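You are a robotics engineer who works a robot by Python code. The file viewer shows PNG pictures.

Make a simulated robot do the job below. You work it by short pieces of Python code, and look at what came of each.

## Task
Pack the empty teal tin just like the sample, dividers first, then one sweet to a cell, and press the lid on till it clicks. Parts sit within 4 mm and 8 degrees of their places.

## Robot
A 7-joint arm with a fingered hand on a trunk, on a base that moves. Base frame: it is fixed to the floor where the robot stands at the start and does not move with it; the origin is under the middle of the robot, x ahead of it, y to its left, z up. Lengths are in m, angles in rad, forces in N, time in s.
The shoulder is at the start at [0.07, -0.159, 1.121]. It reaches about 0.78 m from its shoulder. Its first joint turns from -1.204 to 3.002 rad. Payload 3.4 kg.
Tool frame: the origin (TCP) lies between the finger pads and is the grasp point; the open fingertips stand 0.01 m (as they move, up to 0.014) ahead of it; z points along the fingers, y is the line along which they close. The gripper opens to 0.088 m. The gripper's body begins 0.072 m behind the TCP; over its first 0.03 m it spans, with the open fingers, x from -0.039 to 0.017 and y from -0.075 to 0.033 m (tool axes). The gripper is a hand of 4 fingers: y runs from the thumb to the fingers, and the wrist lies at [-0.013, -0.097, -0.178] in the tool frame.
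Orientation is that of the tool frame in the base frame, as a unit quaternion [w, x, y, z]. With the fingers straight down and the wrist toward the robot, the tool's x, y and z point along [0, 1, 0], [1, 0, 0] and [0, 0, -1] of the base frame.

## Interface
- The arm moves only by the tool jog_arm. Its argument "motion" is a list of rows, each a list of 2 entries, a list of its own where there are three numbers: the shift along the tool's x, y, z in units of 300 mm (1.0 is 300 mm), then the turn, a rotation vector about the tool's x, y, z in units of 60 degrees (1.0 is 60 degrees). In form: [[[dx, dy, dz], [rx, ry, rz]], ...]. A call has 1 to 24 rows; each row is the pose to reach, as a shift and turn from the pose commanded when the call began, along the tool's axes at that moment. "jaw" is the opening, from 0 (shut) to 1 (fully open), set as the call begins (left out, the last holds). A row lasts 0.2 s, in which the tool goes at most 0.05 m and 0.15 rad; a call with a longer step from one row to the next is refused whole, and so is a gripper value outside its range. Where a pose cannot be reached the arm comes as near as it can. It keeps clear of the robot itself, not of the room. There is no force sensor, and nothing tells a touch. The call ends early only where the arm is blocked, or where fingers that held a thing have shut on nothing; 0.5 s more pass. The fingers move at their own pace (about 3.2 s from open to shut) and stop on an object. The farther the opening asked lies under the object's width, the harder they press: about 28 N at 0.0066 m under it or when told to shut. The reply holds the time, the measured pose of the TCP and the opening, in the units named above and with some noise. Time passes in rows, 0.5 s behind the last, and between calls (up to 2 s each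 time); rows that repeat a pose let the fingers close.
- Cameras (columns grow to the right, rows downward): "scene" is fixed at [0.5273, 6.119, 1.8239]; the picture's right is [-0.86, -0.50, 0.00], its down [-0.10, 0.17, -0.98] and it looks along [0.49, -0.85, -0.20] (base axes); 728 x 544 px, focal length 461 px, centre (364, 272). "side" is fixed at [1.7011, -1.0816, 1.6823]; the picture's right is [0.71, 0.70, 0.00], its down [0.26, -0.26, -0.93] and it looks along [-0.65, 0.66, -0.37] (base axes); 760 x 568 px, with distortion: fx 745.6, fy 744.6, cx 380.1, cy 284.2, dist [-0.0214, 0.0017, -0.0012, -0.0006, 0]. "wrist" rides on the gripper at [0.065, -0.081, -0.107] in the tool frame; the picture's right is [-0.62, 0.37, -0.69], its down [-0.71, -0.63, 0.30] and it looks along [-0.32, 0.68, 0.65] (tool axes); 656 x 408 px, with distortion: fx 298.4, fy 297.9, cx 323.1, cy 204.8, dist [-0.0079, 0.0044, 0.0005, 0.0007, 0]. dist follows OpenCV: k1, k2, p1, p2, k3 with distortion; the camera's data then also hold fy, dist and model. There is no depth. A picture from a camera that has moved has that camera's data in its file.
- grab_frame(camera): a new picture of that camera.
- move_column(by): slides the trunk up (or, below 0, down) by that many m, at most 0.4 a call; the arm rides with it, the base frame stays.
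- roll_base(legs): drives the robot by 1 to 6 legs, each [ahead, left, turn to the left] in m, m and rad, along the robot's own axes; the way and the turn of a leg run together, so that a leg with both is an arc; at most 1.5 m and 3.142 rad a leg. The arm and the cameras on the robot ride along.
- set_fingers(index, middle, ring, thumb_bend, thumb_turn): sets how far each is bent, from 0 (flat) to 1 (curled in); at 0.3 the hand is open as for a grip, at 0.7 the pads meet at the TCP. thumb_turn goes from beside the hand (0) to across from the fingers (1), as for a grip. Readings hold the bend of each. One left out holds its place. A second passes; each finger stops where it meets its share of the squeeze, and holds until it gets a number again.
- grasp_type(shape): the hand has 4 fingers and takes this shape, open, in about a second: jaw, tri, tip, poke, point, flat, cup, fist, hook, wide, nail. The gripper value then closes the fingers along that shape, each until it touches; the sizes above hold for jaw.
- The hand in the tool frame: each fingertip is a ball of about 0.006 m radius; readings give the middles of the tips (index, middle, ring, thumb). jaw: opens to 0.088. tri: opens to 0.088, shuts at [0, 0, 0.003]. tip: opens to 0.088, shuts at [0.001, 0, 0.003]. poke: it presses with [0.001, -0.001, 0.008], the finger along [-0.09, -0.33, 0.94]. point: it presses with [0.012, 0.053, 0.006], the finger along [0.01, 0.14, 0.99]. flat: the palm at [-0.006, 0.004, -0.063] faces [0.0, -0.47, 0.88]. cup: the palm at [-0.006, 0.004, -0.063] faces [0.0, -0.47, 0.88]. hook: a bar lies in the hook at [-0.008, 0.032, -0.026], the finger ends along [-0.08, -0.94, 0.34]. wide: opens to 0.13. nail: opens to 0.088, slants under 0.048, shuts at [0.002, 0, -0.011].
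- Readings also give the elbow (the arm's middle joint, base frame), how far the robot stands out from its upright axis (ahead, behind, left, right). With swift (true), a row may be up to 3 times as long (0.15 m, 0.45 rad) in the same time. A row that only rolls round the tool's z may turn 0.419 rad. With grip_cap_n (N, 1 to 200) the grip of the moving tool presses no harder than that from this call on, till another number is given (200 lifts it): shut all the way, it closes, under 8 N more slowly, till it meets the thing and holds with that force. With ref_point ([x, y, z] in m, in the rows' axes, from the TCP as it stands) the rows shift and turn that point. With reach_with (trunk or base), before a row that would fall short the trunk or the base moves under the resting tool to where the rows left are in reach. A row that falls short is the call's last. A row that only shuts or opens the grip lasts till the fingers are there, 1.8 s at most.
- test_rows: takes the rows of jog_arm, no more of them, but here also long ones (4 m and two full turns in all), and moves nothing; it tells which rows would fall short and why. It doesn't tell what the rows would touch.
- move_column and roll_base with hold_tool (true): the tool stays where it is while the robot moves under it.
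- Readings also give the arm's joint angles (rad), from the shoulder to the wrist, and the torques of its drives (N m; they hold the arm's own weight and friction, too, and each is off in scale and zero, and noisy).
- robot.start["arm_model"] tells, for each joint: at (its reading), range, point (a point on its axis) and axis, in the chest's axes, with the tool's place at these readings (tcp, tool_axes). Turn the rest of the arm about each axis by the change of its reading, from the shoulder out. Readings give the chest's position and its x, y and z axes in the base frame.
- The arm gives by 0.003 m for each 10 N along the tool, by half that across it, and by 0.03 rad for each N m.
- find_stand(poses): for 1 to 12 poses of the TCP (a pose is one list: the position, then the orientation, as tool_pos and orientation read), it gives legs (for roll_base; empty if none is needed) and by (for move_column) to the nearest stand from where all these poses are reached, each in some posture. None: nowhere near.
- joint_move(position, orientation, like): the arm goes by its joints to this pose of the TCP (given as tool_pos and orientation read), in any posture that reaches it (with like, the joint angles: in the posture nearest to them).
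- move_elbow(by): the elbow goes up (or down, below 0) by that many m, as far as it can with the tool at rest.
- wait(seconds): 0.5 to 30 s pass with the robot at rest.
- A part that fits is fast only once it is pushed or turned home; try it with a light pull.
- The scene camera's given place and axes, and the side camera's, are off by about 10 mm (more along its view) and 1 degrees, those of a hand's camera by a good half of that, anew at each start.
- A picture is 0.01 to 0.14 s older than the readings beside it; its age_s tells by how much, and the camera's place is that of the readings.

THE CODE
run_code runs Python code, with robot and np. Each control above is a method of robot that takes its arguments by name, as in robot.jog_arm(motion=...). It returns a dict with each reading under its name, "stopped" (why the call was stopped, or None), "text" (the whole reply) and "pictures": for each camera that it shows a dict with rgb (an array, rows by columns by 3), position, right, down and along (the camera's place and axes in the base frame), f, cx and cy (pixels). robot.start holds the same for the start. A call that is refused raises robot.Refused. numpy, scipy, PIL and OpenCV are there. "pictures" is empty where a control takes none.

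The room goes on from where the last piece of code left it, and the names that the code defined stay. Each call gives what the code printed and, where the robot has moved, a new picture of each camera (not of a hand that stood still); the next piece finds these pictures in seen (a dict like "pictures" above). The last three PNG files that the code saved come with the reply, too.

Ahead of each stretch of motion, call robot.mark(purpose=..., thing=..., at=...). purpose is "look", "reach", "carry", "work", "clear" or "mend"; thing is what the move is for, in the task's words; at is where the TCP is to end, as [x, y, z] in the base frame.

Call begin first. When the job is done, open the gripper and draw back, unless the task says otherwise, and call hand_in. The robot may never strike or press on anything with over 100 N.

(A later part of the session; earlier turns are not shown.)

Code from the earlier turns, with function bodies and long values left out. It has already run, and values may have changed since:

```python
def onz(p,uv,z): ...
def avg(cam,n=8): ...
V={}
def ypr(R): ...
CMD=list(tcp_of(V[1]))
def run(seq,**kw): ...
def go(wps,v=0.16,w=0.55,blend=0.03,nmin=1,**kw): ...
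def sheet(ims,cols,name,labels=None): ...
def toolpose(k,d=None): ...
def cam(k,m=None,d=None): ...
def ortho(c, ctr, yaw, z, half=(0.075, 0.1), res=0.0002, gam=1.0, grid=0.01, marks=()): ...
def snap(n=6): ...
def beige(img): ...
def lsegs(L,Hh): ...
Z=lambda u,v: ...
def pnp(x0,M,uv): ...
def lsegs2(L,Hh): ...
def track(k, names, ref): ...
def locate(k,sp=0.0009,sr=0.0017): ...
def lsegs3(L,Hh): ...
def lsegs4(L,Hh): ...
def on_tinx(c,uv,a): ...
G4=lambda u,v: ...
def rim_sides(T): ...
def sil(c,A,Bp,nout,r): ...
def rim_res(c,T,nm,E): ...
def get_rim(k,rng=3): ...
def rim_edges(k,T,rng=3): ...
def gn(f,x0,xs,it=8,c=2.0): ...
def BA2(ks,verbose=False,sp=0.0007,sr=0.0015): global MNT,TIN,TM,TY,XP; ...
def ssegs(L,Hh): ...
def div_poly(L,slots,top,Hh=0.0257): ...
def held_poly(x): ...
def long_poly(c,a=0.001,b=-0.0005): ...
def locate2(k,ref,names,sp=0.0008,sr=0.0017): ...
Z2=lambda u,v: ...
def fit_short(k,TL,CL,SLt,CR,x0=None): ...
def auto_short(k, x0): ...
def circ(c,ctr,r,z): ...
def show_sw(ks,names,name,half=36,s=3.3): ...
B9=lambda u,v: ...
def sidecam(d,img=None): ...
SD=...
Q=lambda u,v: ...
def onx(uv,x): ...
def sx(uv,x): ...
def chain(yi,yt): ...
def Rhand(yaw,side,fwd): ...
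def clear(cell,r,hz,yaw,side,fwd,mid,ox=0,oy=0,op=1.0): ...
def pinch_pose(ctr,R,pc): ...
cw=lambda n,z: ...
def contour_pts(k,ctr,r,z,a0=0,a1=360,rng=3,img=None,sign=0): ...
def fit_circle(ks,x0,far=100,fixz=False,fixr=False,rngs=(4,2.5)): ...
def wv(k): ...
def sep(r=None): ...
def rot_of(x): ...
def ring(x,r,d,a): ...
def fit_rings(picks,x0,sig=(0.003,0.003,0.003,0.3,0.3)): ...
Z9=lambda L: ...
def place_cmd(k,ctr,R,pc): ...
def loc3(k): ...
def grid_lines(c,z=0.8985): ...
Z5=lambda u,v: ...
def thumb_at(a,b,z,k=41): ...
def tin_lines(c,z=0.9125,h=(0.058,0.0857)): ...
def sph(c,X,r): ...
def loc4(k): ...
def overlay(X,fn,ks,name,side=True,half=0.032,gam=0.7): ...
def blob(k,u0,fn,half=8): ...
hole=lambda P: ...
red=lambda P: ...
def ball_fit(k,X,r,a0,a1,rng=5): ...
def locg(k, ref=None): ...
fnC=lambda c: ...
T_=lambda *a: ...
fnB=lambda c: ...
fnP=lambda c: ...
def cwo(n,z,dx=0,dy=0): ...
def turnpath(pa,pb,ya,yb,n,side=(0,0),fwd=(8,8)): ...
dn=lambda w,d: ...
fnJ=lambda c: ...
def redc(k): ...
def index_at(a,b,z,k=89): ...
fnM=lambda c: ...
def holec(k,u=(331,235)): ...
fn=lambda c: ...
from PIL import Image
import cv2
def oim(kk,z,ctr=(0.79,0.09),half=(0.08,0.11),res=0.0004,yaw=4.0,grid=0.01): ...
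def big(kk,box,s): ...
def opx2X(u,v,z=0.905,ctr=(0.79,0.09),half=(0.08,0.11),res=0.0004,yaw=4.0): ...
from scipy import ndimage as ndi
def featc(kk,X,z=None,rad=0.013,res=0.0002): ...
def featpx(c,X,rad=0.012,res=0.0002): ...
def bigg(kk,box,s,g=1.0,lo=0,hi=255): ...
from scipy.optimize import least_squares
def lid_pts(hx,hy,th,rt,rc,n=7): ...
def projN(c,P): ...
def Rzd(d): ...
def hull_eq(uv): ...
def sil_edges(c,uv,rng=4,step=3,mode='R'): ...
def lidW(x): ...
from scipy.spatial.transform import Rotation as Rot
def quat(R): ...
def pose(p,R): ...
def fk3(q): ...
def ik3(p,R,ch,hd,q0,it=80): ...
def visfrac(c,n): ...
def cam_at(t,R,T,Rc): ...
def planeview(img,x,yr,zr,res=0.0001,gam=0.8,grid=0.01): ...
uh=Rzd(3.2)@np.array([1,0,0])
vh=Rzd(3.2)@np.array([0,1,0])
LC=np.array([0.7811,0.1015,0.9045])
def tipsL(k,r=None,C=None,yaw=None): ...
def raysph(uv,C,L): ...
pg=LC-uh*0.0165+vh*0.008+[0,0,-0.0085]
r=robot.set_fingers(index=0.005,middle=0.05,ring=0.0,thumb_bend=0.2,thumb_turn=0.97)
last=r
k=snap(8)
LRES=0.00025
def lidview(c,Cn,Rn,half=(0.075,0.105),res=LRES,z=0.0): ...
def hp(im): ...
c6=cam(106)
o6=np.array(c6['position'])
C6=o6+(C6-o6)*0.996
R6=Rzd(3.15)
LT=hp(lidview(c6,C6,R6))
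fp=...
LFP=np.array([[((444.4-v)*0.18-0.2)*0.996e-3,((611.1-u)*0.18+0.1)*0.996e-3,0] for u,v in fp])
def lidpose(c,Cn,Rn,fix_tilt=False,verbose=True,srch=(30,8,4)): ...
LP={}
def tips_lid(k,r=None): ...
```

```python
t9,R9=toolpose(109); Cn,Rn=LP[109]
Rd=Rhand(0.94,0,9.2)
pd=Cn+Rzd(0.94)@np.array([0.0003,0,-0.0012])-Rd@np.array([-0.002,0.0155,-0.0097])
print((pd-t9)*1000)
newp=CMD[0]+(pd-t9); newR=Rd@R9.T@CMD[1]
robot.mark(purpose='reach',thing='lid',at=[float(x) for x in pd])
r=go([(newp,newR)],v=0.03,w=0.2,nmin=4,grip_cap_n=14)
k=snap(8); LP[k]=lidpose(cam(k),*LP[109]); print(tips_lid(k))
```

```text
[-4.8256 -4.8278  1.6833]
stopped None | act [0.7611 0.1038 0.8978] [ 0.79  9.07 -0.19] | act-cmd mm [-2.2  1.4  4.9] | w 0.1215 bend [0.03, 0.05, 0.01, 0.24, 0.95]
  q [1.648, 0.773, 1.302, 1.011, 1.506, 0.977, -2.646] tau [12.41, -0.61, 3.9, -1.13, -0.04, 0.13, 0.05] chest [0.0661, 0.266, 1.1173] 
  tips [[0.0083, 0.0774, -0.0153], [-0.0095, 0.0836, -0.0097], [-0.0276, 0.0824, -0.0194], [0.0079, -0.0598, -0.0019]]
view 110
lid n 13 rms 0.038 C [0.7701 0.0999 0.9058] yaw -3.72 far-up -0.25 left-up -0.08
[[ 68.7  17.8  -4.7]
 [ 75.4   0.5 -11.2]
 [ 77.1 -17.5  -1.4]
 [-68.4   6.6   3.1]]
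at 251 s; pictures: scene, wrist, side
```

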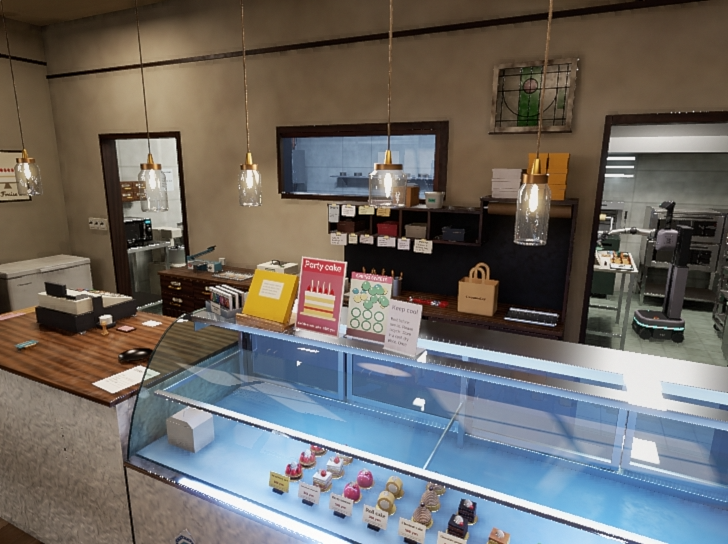

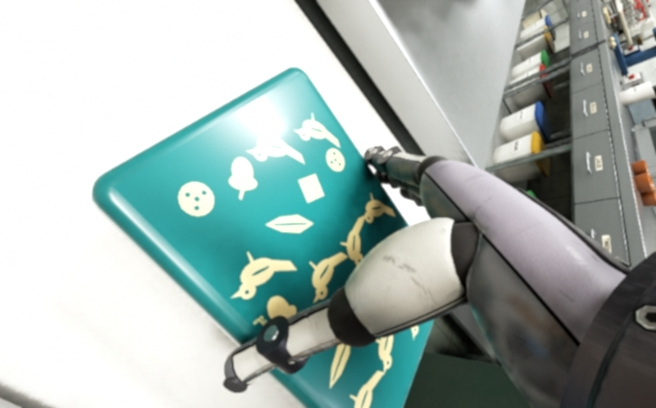

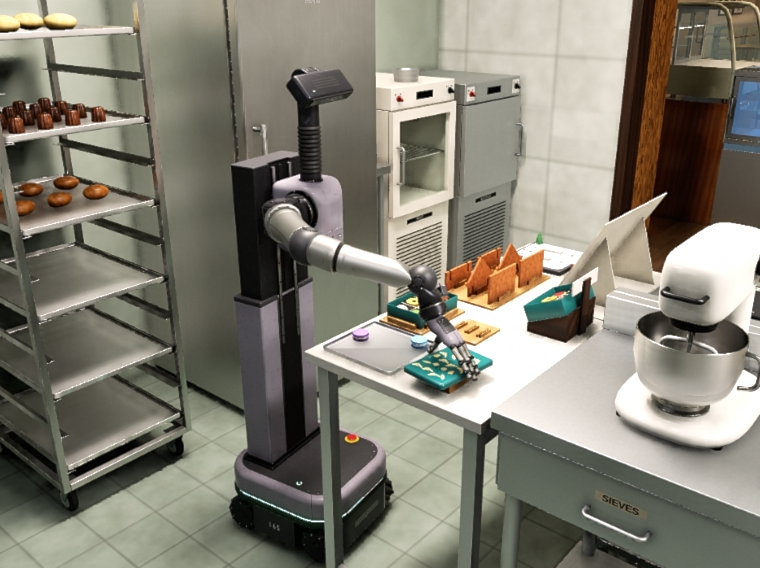

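```python
piv=np.array([0.0083,0.0774,-0.0153])
Rn_=CMD[1]@Rot.from_rotvec([np.radians(-1.2),0,0]).as_matrix()
print(ypr(CMD[1]),ypr(Rn_), (Rn_-CMD[1])@(np.array([0.008,-0.06,-0.002])-piv))
assert ((Rn_-CMD[1])@(np.array([0.008,-0.06,-0.002])-piv))[2]<0
pn=CMD[0]+CMD[1]@piv-Rn_@piv
r=go([(pn,Rn_)],v=0.03,w=0.2,nmin=2)
k=snap(6); LP[k]=lidpose(cam(k),*LP[110]); print(tips_lid(k))
r=robot.set_fingers(index=0.06,middle=0.15,ring=0.14,thumb_bend=0.42); last=r
print(r['bend'],r['fingertips'],r['joint torques'],r['gripper_width'])
k=snap(8); LP[k]=lidpose(cam(k),*LP[110]); print(tips_lid(k))
Image.fromarray(planeview(V[k]['rgbf'],r['fingertips'][3][0],(-0.08,-0.015),(-0.045,0.015),res=0.0001,gam=0.6)).save('s2.png')
Sa=avg('side',8)
Image.fromarray(np.clip(Sa['rgbf'],0,255).astype(np.uint8)).crop((395,290,515,400)).resize((1200,1100),Image.BICUBIC).save('s.png')
```

```text
[ 1.0016  9.4956 -0.2588] [ 0.9983  8.2958 -0.2376] [-0.0002 -0.     -0.0029]
stopped None | act [0.7586 0.1044 0.8945] [ 0.88  8.09 -0.42] | act-cmd mm [-4.8  2.   3.2] | w 0.1235 bend [0.01, 0.05, 0.01, 0.17, 0.97]
  q [1.649, 0.791, 1.293, 1.047, 1.48, 0.956, -2.618] tau [12.78, -0.8, 4.4, -1.33, -0.01, -0.27, 0.07] chest [0.0657, 0.2657, 1.1173] 
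  tips [[0.0088, 0.0796, -0.0193], [-0.0091, 0.0844, -0.0109], [-0.0276, 0.0824, -0.0194], [0.0095, -0.0574, -0.0028]]
view 111
lid n 12 rms 0.026 C [0.7683 0.1015 0.9053] yaw -4.09 far-up 2.26 left-up 0.25
[[ 70.4  18.   -5.8]
 [ 75.1   0.4 -14.8]
 [ 76.3 -18.   -6. ]
 [-66.9   6.9   2.6]]
[0.06, 0.13, 0.15, 0.22, 0.86] [[0.0087, 0.0762, -0.0147], [-0.0102, 0.0725, -0.0026], [-0.0251, 0.0681, -0.0086], [0.0157, -0.0616, -0.0044]] [11.6, -0.81, 3.58, -0.87, 0.17, 0.13, 0.09] 0.1225
view 112
lid n 11 rms 0.04 C [0.7636 0.1024 0.9049] yaw -6.89 far-up -0.02 left-up -0.02
[[ 71.4  19.6  -5.3]
 [ 68.6   0.1 -16.7]
 [ 67.1 -15.1 -10.1]
 [-66.2   8.3   3.5]]
at 253 s; pictures: scene, wrist, side, s2.png, s.png
```

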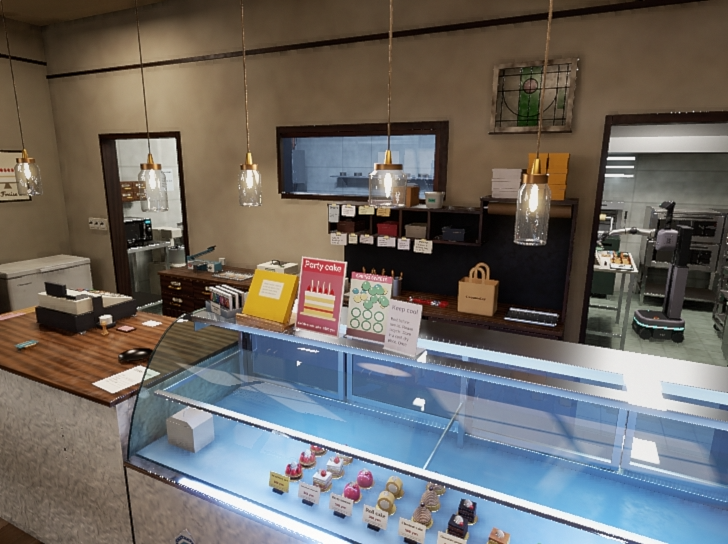

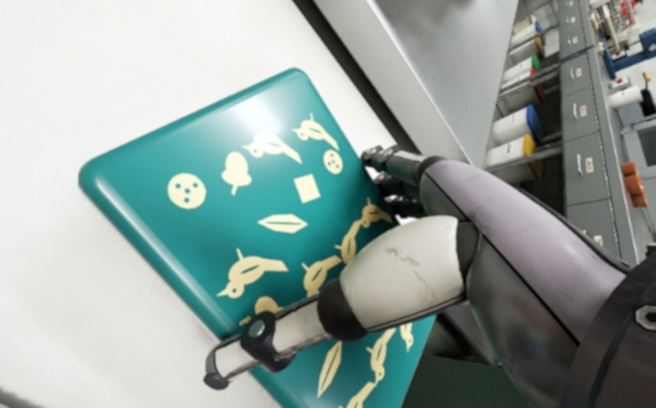

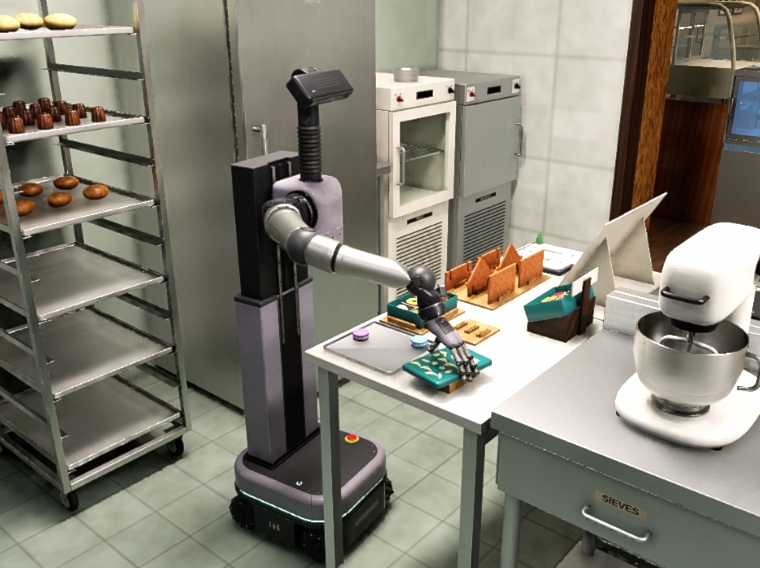

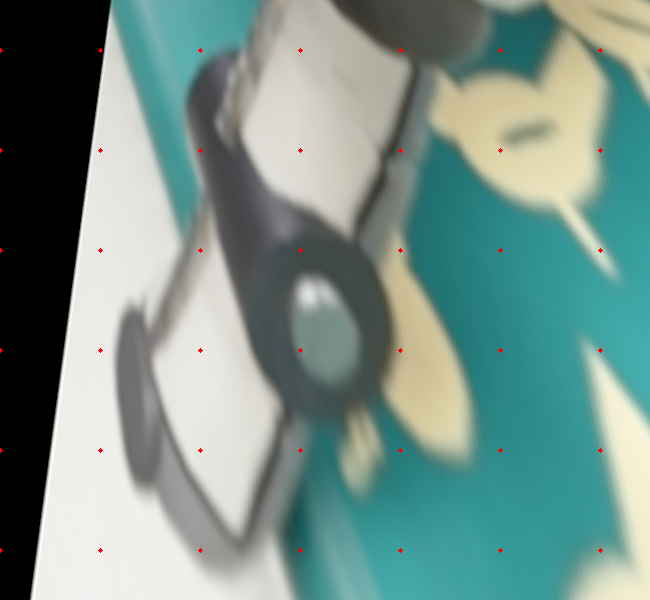

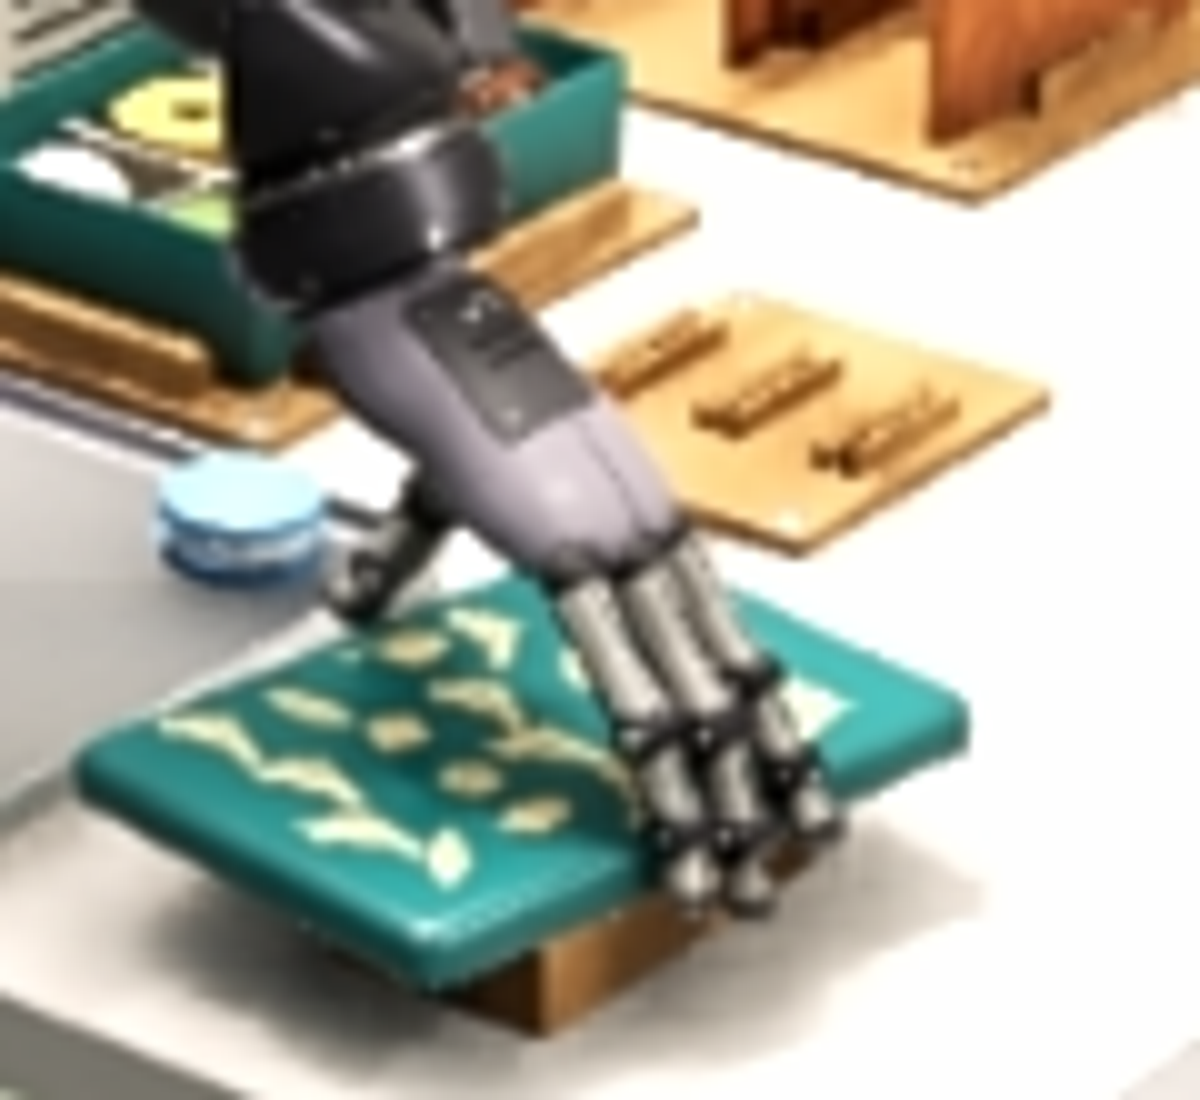

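```python
print(onz(sidecam(SD,Sa),(449.5,393.3),0.8625))
robot.mark(purpose='carry',thing='lid',at=[0.49,0.326,0.907])
seq=[(CMD[0]+np.array([0,0,dz]),CMD[1].copy()) for dz in (0.001,0.003,0.006,0.009,0.011)]
r=run(seq,grip_cap_n=11)
k=snap(8); LP[k]=lidpose(cam(k),LP[112][0]+[0,0,0.006],LP[112][1],srch=(34,20,8,4)); print(tips_lid(k))
Sa=avg('side',8)
Image.fromarray(np.clip(Sa['rgbf'],0,255).astype(np.uint8)).crop((395,290,515,400)).resize((1200,1100),Image.BICUBIC).save('s.png')
```

```text
[0.8146 0.0502 0.8625]
stopped None | act [0.7598 0.1043 0.9049] [ 0.81  8.17 -0.34] | act-cmd mm [-3.6  1.9  2.6] | w 0.1164 bend [0.06, 0.18, 0.14, 0.26, 0.87]
  q [1.669, 0.794, 1.295, 1.052, 1.484, 0.976, -2.621] tau [13.87, -0.58, 4.98, -1.66, -0.05, -0.12, 0.0] chest [0.0662, 0.2658, 1.1172] 
  tips [[0.0092, 0.0745, -0.0142], [-0.0096, 0.0669, 0.0005], [-0.0244, 0.0683, -0.0091], [0.0149, -0.0549, -0.0008]]
view 113
lid n 11 rms 0.047 C [0.7591 0.1016 0.9058] yaw -3.57 far-up 2.03 left-up 0.26
[[ 75.4  17.6  -0.2]
 [ 66.8  -1.9 -13.2]
 [ 71.  -16.4  -3.9]
 [-54.4  13.5   9.5]]
at 254 s; pictures: scene, wrist, side, s.png
```

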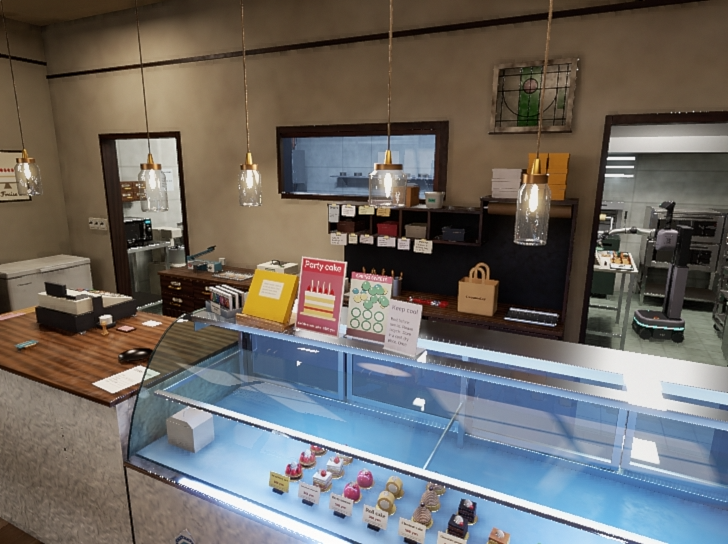

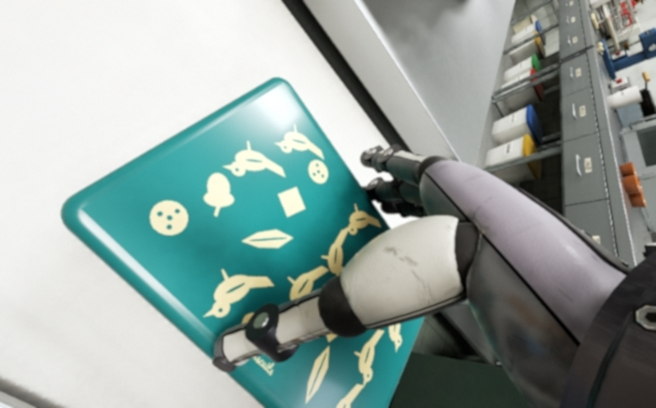

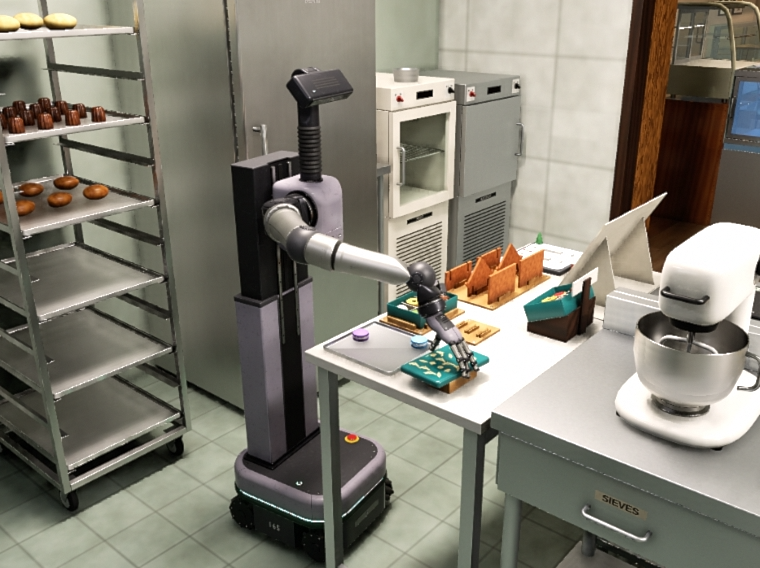

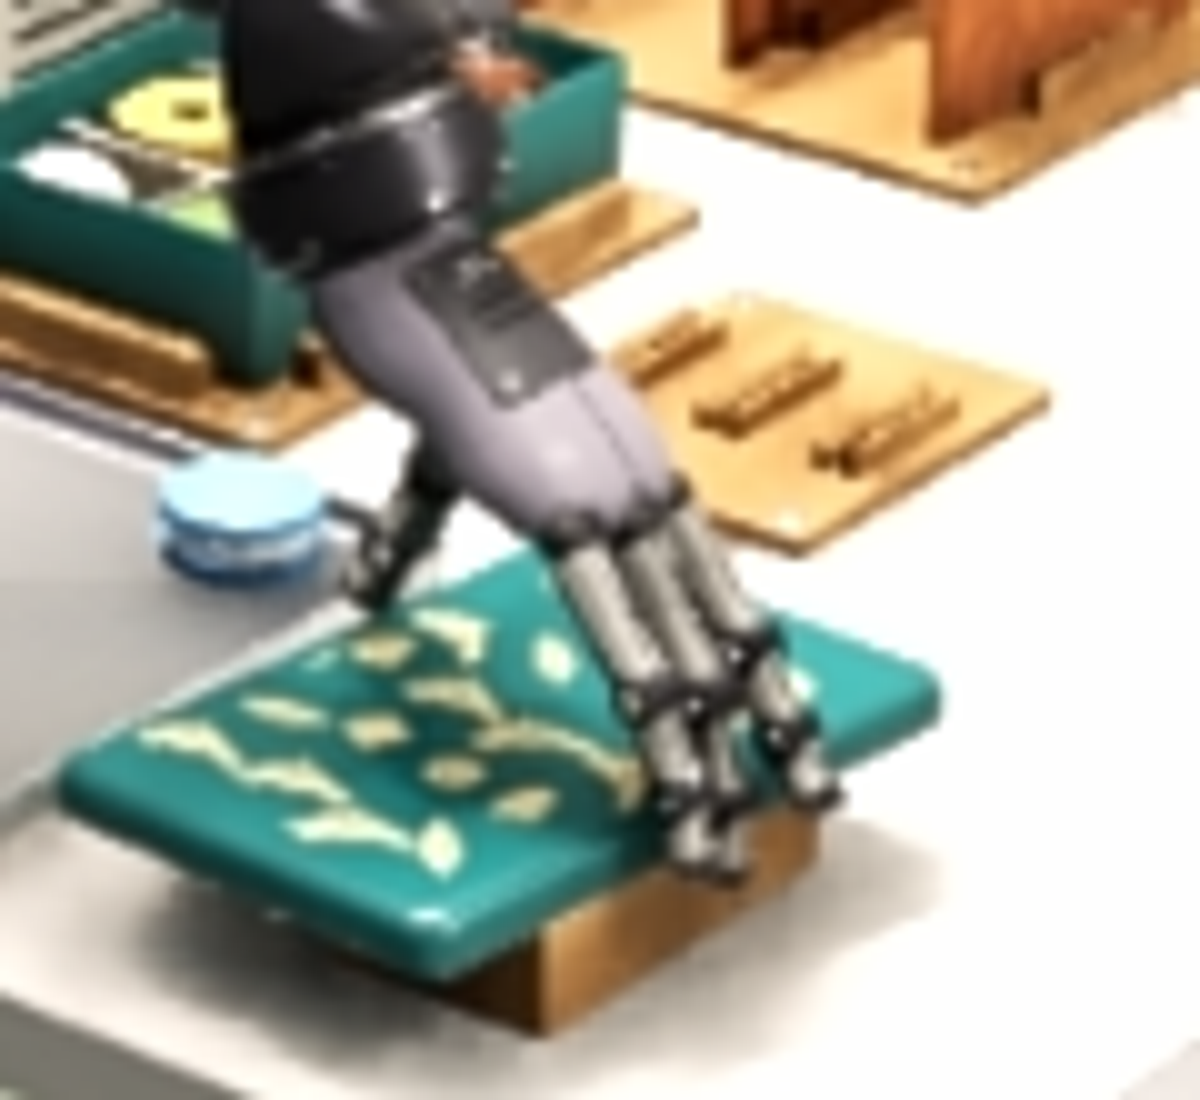

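```python
Image.fromarray(planeview(V[113]['rgbf'],0.015,(-0.08,-0.015),(-0.045,0.015),res=0.0001,gam=0.6)).save('s2.png')
robot.mark(purpose='mend',thing='lid',at=[float(x) for x in CMD[0]])
r=robot.set_fingers(index=0.0,middle=0.02,ring=0.0,thumb_bend=0.16,thumb_turn=1.0); last=r
print(r['bend'],r['fingertips'],r['joint torques'],r['gripper_width'])
k=snap(8); LP[k]=lidpose(cam(k),*LP[113]); print(tips_lid(k))
Sa=avg('side',8)
Image.fromarray(np.clip(Sa['rgbf'],0,255).astype(np.uint8)).crop((395,290,515,400)).resize((1200,1100),Image.BICUBIC).save('s.png')
```

```text
[0.0, 0.02, 0.01, 0.24, 0.97] [[0.01, 0.0822, -0.0223], [-0.0096, 0.0854, -0.0121], [-0.0267, 0.0809, -0.0199], [0.001, -0.0598, -0.0018]] [13.61, -1.15, 4.91, -1.74, -0.07, -0.25, 0.03] 0.1284
view 114
lid n 14 rms 0.04 C [0.7587 0.1002 0.9055] yaw -3.62 far-up -0.04 left-up 0.02
[[ 84.6  18.8   9.9]
 [ 87.8  -0.6  -0.6]
 [ 85.8 -17.9   7.8]
 [-57.8  -0.9   9.6]]
at 256 s; pictures: scene, wrist, side, s2.png, s.png
```

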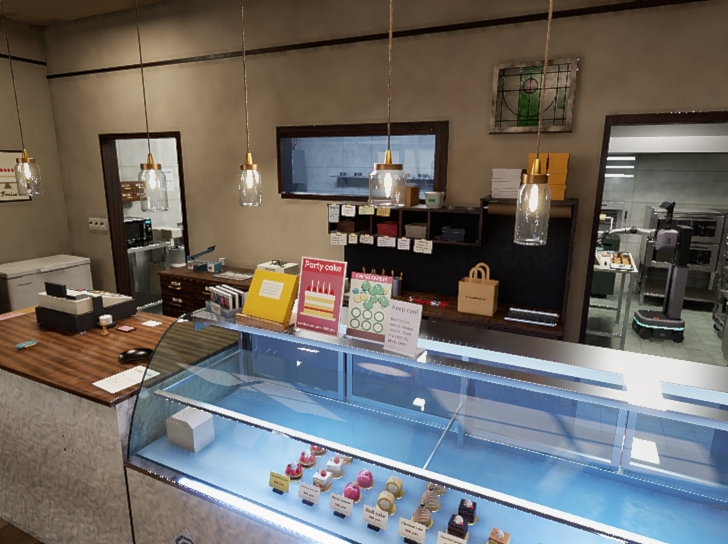

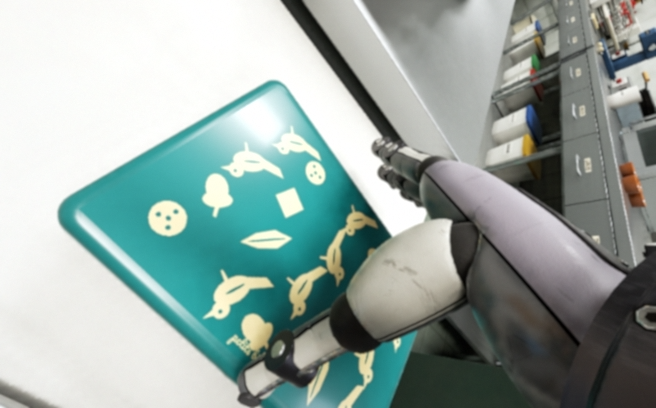

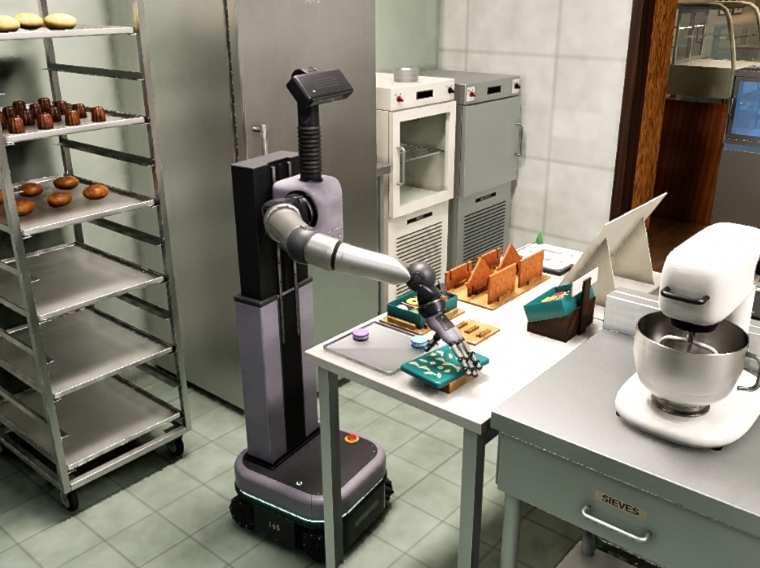

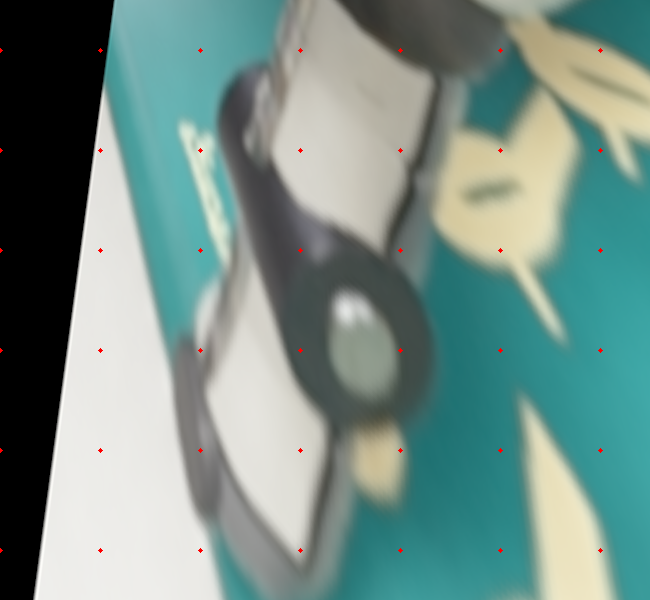

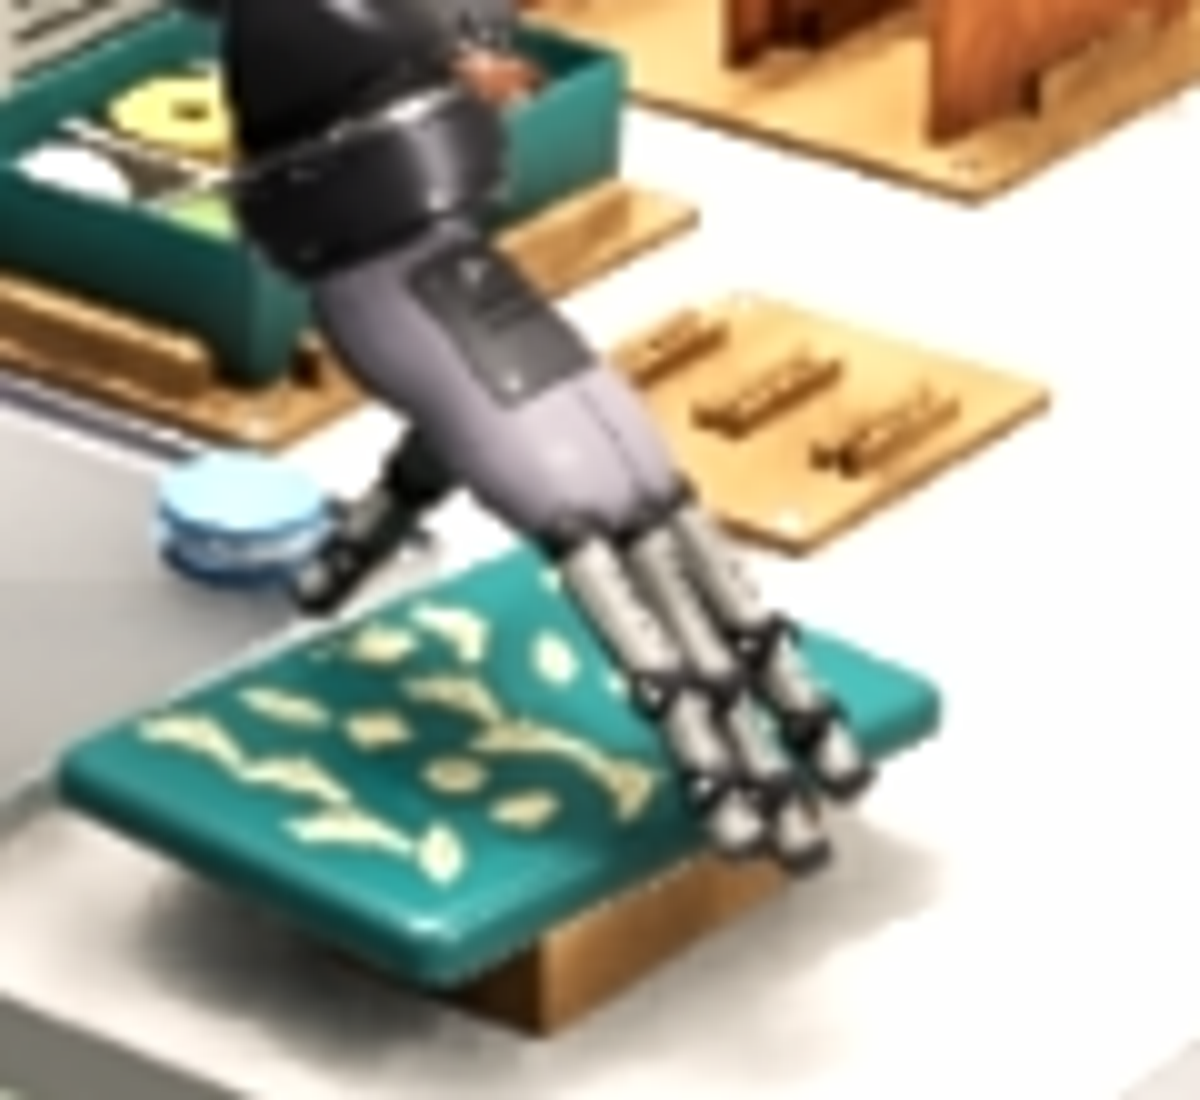

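```python
t9,R9=toolpose(114); Cn,Rn=LP[114]
th=np.array([0.001,-0.0598,-0.0022])
Rd=Rhand(0.9,0,3.6); newR=Rd@R9.T@CMD[1]
Rm=Rhand(0.9,0,6.0); midR=Rm@R9.T@CMD[1]
def cmd_for(thl,R):
    return CMD[0]+(Cn+Rzd(-3.62)@(np.array(thl)*1e-3)-R@th)-t9
seq=[(cmd_for((-63,-0.5,10.5),Rhand(0.9,0,7.2)),Rhand(0.9,0,7.2)@R9.T@CMD[1]),(cmd_for((-72,0,8),Rm),midR),(cmd_for((-77,0,1),Rd),newR),(cmd_for((-76,0,-5),Rd),newR),(cmd_for((-71,0,-5.3),Rd),newR),(cmd_for((-66,0,-5.2),Rd),newR),(cmd_for((-62,0,-5),Rd),newR),(cmd_for((-59,0,-4.8),Rd),newR)]
robot.mark(purpose='mend',thing='lid',at=[float(x) for x in seq[-1][0]])
r=run(seq,grip_cap_n=9)
k=snap(8); LP[k]=lidpose(cam(k),Cn+[0.011,0,0],Rn,srch=(34,20,8,4)); print(tips_lid(k))
Sa=avg('side',8)
Image.fromarray(np.clip(Sa['rgbf'],0,255).astype(np.uint8)).crop((395,290,515,400)).resize((1200,1100),Image.BICUBIC).save('s.png')
```

```text
stopped None | act [0.7596 0.1044 0.8948] [1.06 3.63 0.21] | act-cmd mm [-3.1  0.7  2.7] | w 0.127 bend [0.0, 0.0, 0.01, 0.24, 0.98]
  q [1.665, 0.848, 1.264, 1.157, 1.398, 0.876, -2.524] tau [13.08, -1.62, 5.12, -1.9, -0.14, -0.35, 0.04] chest [0.0661, 0.2658, 1.1173] 
  tips [[0.01, 0.0801, -0.0215], [-0.0088, 0.0898, -0.0172], [-0.0267, 0.0809, -0.0199], [0.0011, -0.0608, -0.0033]]
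view 115
lid n 13 rms 0.037 C [0.7716 0.0999 0.9051] yaw -3.35 far-up 0.10 left-up 0.03
[[ 68.1  19.9   6. ]
 [ 78.9   1.9   1. ]
 [ 71.6 -16.6   4.2]
 [-72.6   0.2  -3. ]]
at 258 s; pictures: scene, wrist, side, s.png
```

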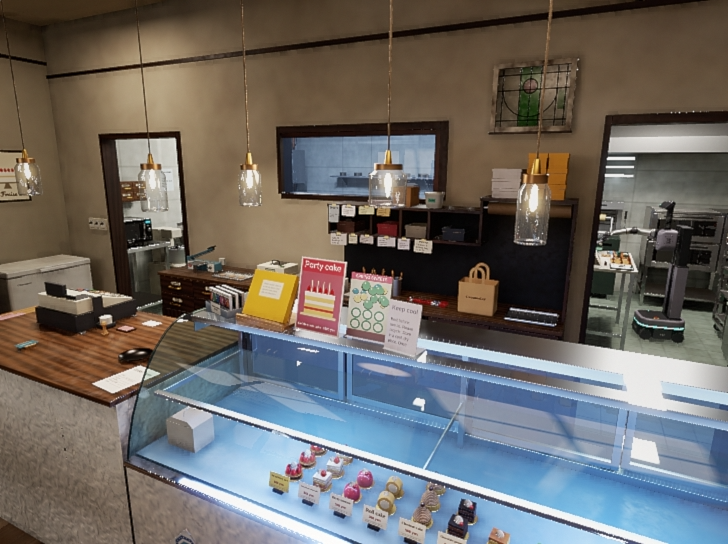

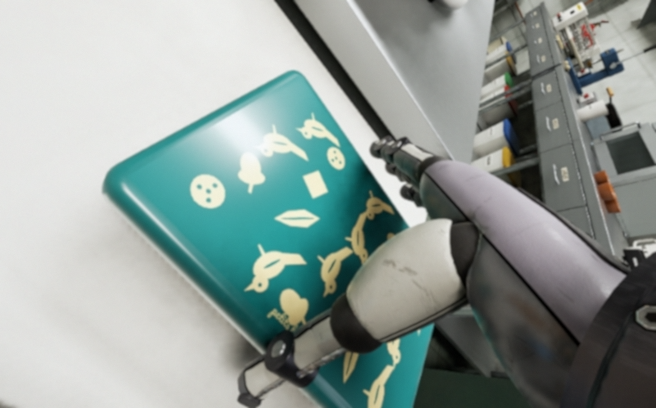

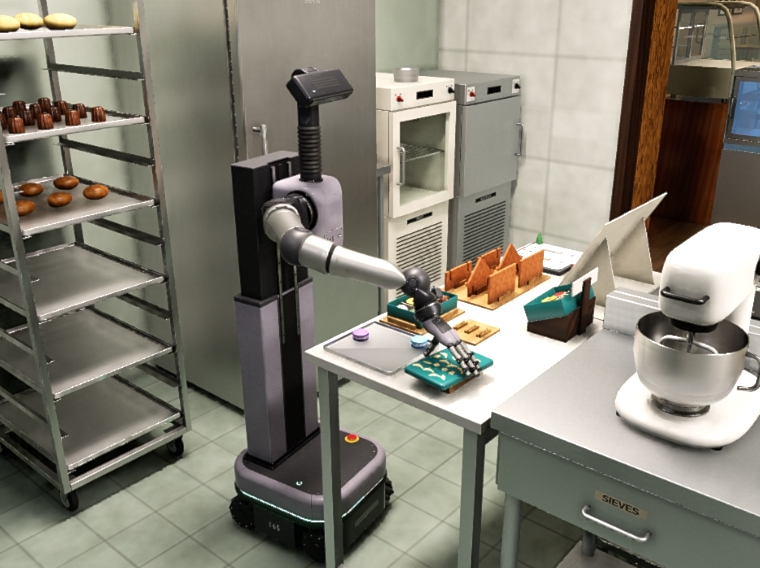

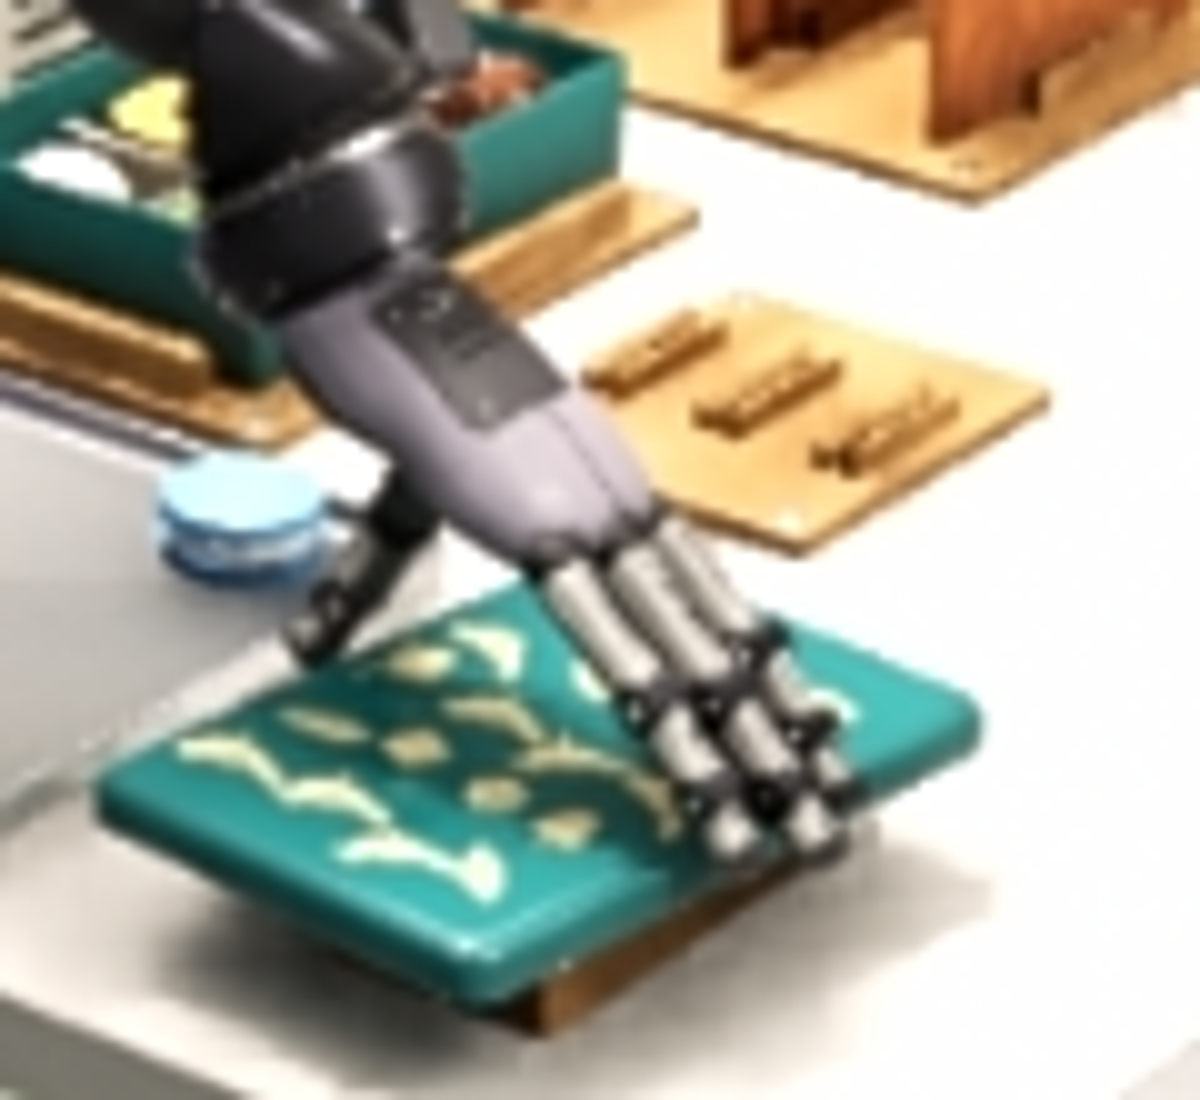

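```python
robot.mark(purpose='reach',thing='lid',at=[float(x) for x in CMD[0]])
def fstate(r,n=4,**kw):
    global last,k
    last=r; print(r['bend'],r['fingertips'],r['joint torques'])
    kp=max(LP); k=snap(n); LP[k]=lidpose(cam(k),*LP[kp],**kw); print(tips_lid(k).tolist())
fstate(robot.set_fingers(middle=0.085,thumb_bend=0.2))
Image.fromarray(planeview(V[k]['rgbf'],last['fingertips'][3][0],(-0.08,-0.015),(-0.045,0.015),res=0.0001,gam=0.6)).save('s2.png')
```

```text
[0.0, 0.09, 0.01, 0.28, 0.95] [[0.01, 0.0801, -0.0215], [-0.0093, 0.079, -0.007], [-0.0267, 0.0809, -0.0199], [0.005, -0.059, -0.0018]] [12.87, -1.01, 4.74, -1.18, 0.01, -0.19, 0.06]
view 116
lid n 13 rms 0.047 C [0.7714 0.1009 0.905 ] yaw -5.19 far-up 0.08 left-up 0.05
[[68.1, 21.2, 6.5], [68.2, 1.9, -8.0], [72.8, -15.2, 4.7], [-70.6, 1.0, -4.3]]
at 259 s; pictures: scene, wrist, side, s2.png
```

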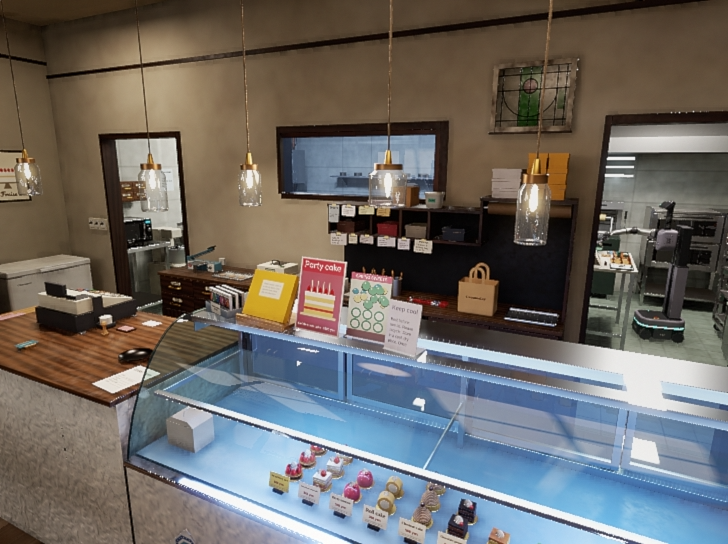

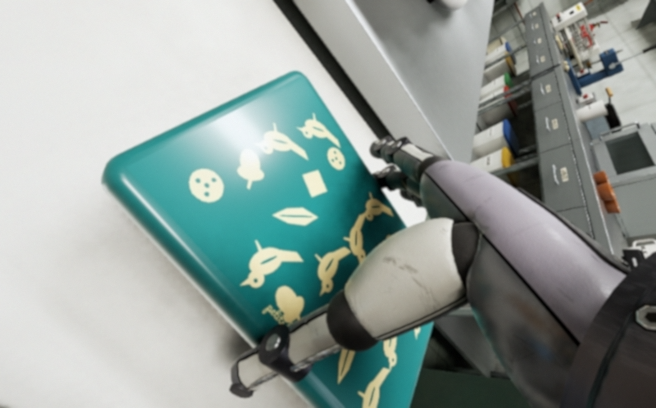

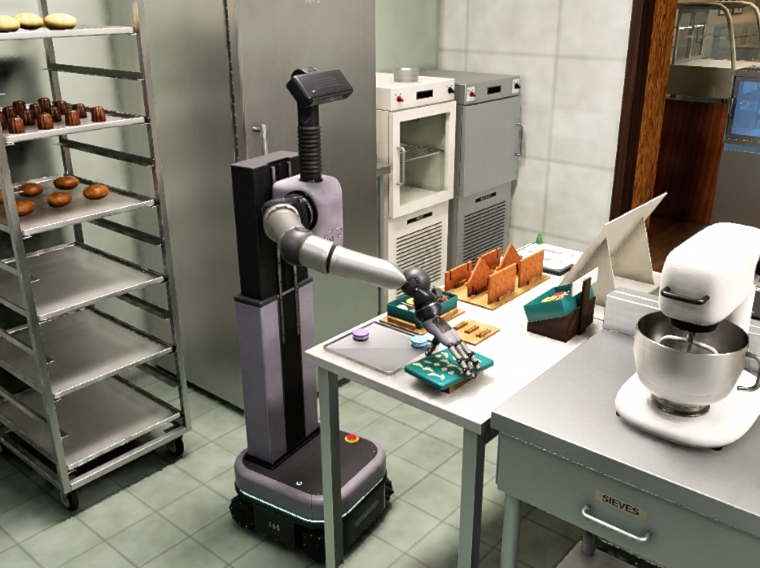

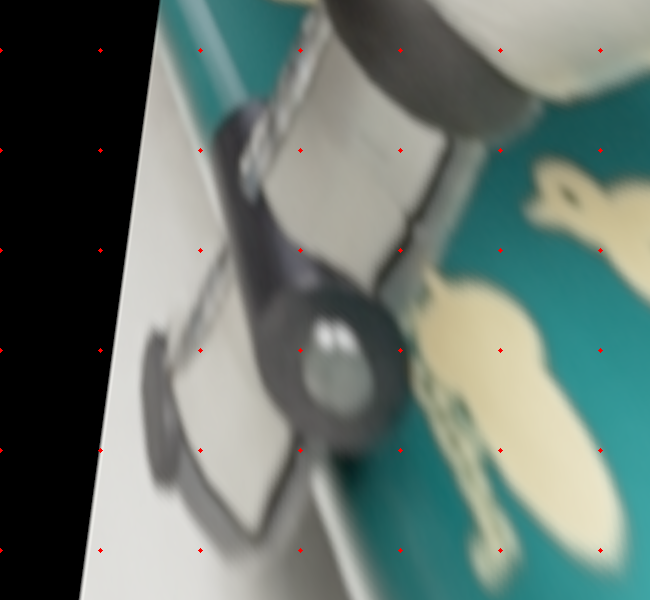

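```python
fstate(robot.set_fingers(middle=0.3,thumb_bend=0.6))
print(toolpose(k)[0]-CMD[0], last['text'][-300:])
Image.fromarray(planeview(V[k]['rgbf'],last['fingertips'][3][0],(-0.08,-0.015),(-0.045,0.015),res=0.0001,gam=0.6)).save('s2.png')
Sa=avg('side',8)
Image.fromarray(np.clip(Sa['rgbf'],0,255).astype(np.uint8)).crop((395,290,515,400)).resize((1200,1100),Image.BICUBIC).save('s.png')
```

```text
[0.0, 0.09, 0.01, 0.23, 0.97] [[0.01, 0.0801, -0.0215], [-0.0093, 0.079, -0.007], [-0.0267, 0.0809, -0.0199], [0.0029, -0.0578, -0.0024]] [11.6, -1.25, 4.4, -1.8, -0.11, -0.09, -0.02]
view 117
lid n 13 rms 0.049 C [0.7715 0.1002 0.9036] yaw -4.76 far-up -0.07 left-up 0.10
[[67.9, 21.2, 7.6], [67.8, 1.8, -6.9], [72.3, -15.2, 5.8], [-69.5, 0.1, -2.7]]
[-0.0029  0.0006  0.0027] 9, -0.02]
elbow: [0.4064, -0.019, 1.1282]
trunk travel left (down, up): [-0.74, 0.1]
robot x, y, heading: [0.0598, 0.2651, 0.205]
stands out: [0.739, 0.25, 0.248, 0.419]
chest position: [0.0659, 0.266, 1.1173]
chest axes: [[0.9788, 0.2046, -0.0006], [-0.2046, 0.9788, 0.0013], [0.0009, -0.0011, 1.0]]
at 260 s; pictures: scene, wrist, side, s2.png, s.png
```

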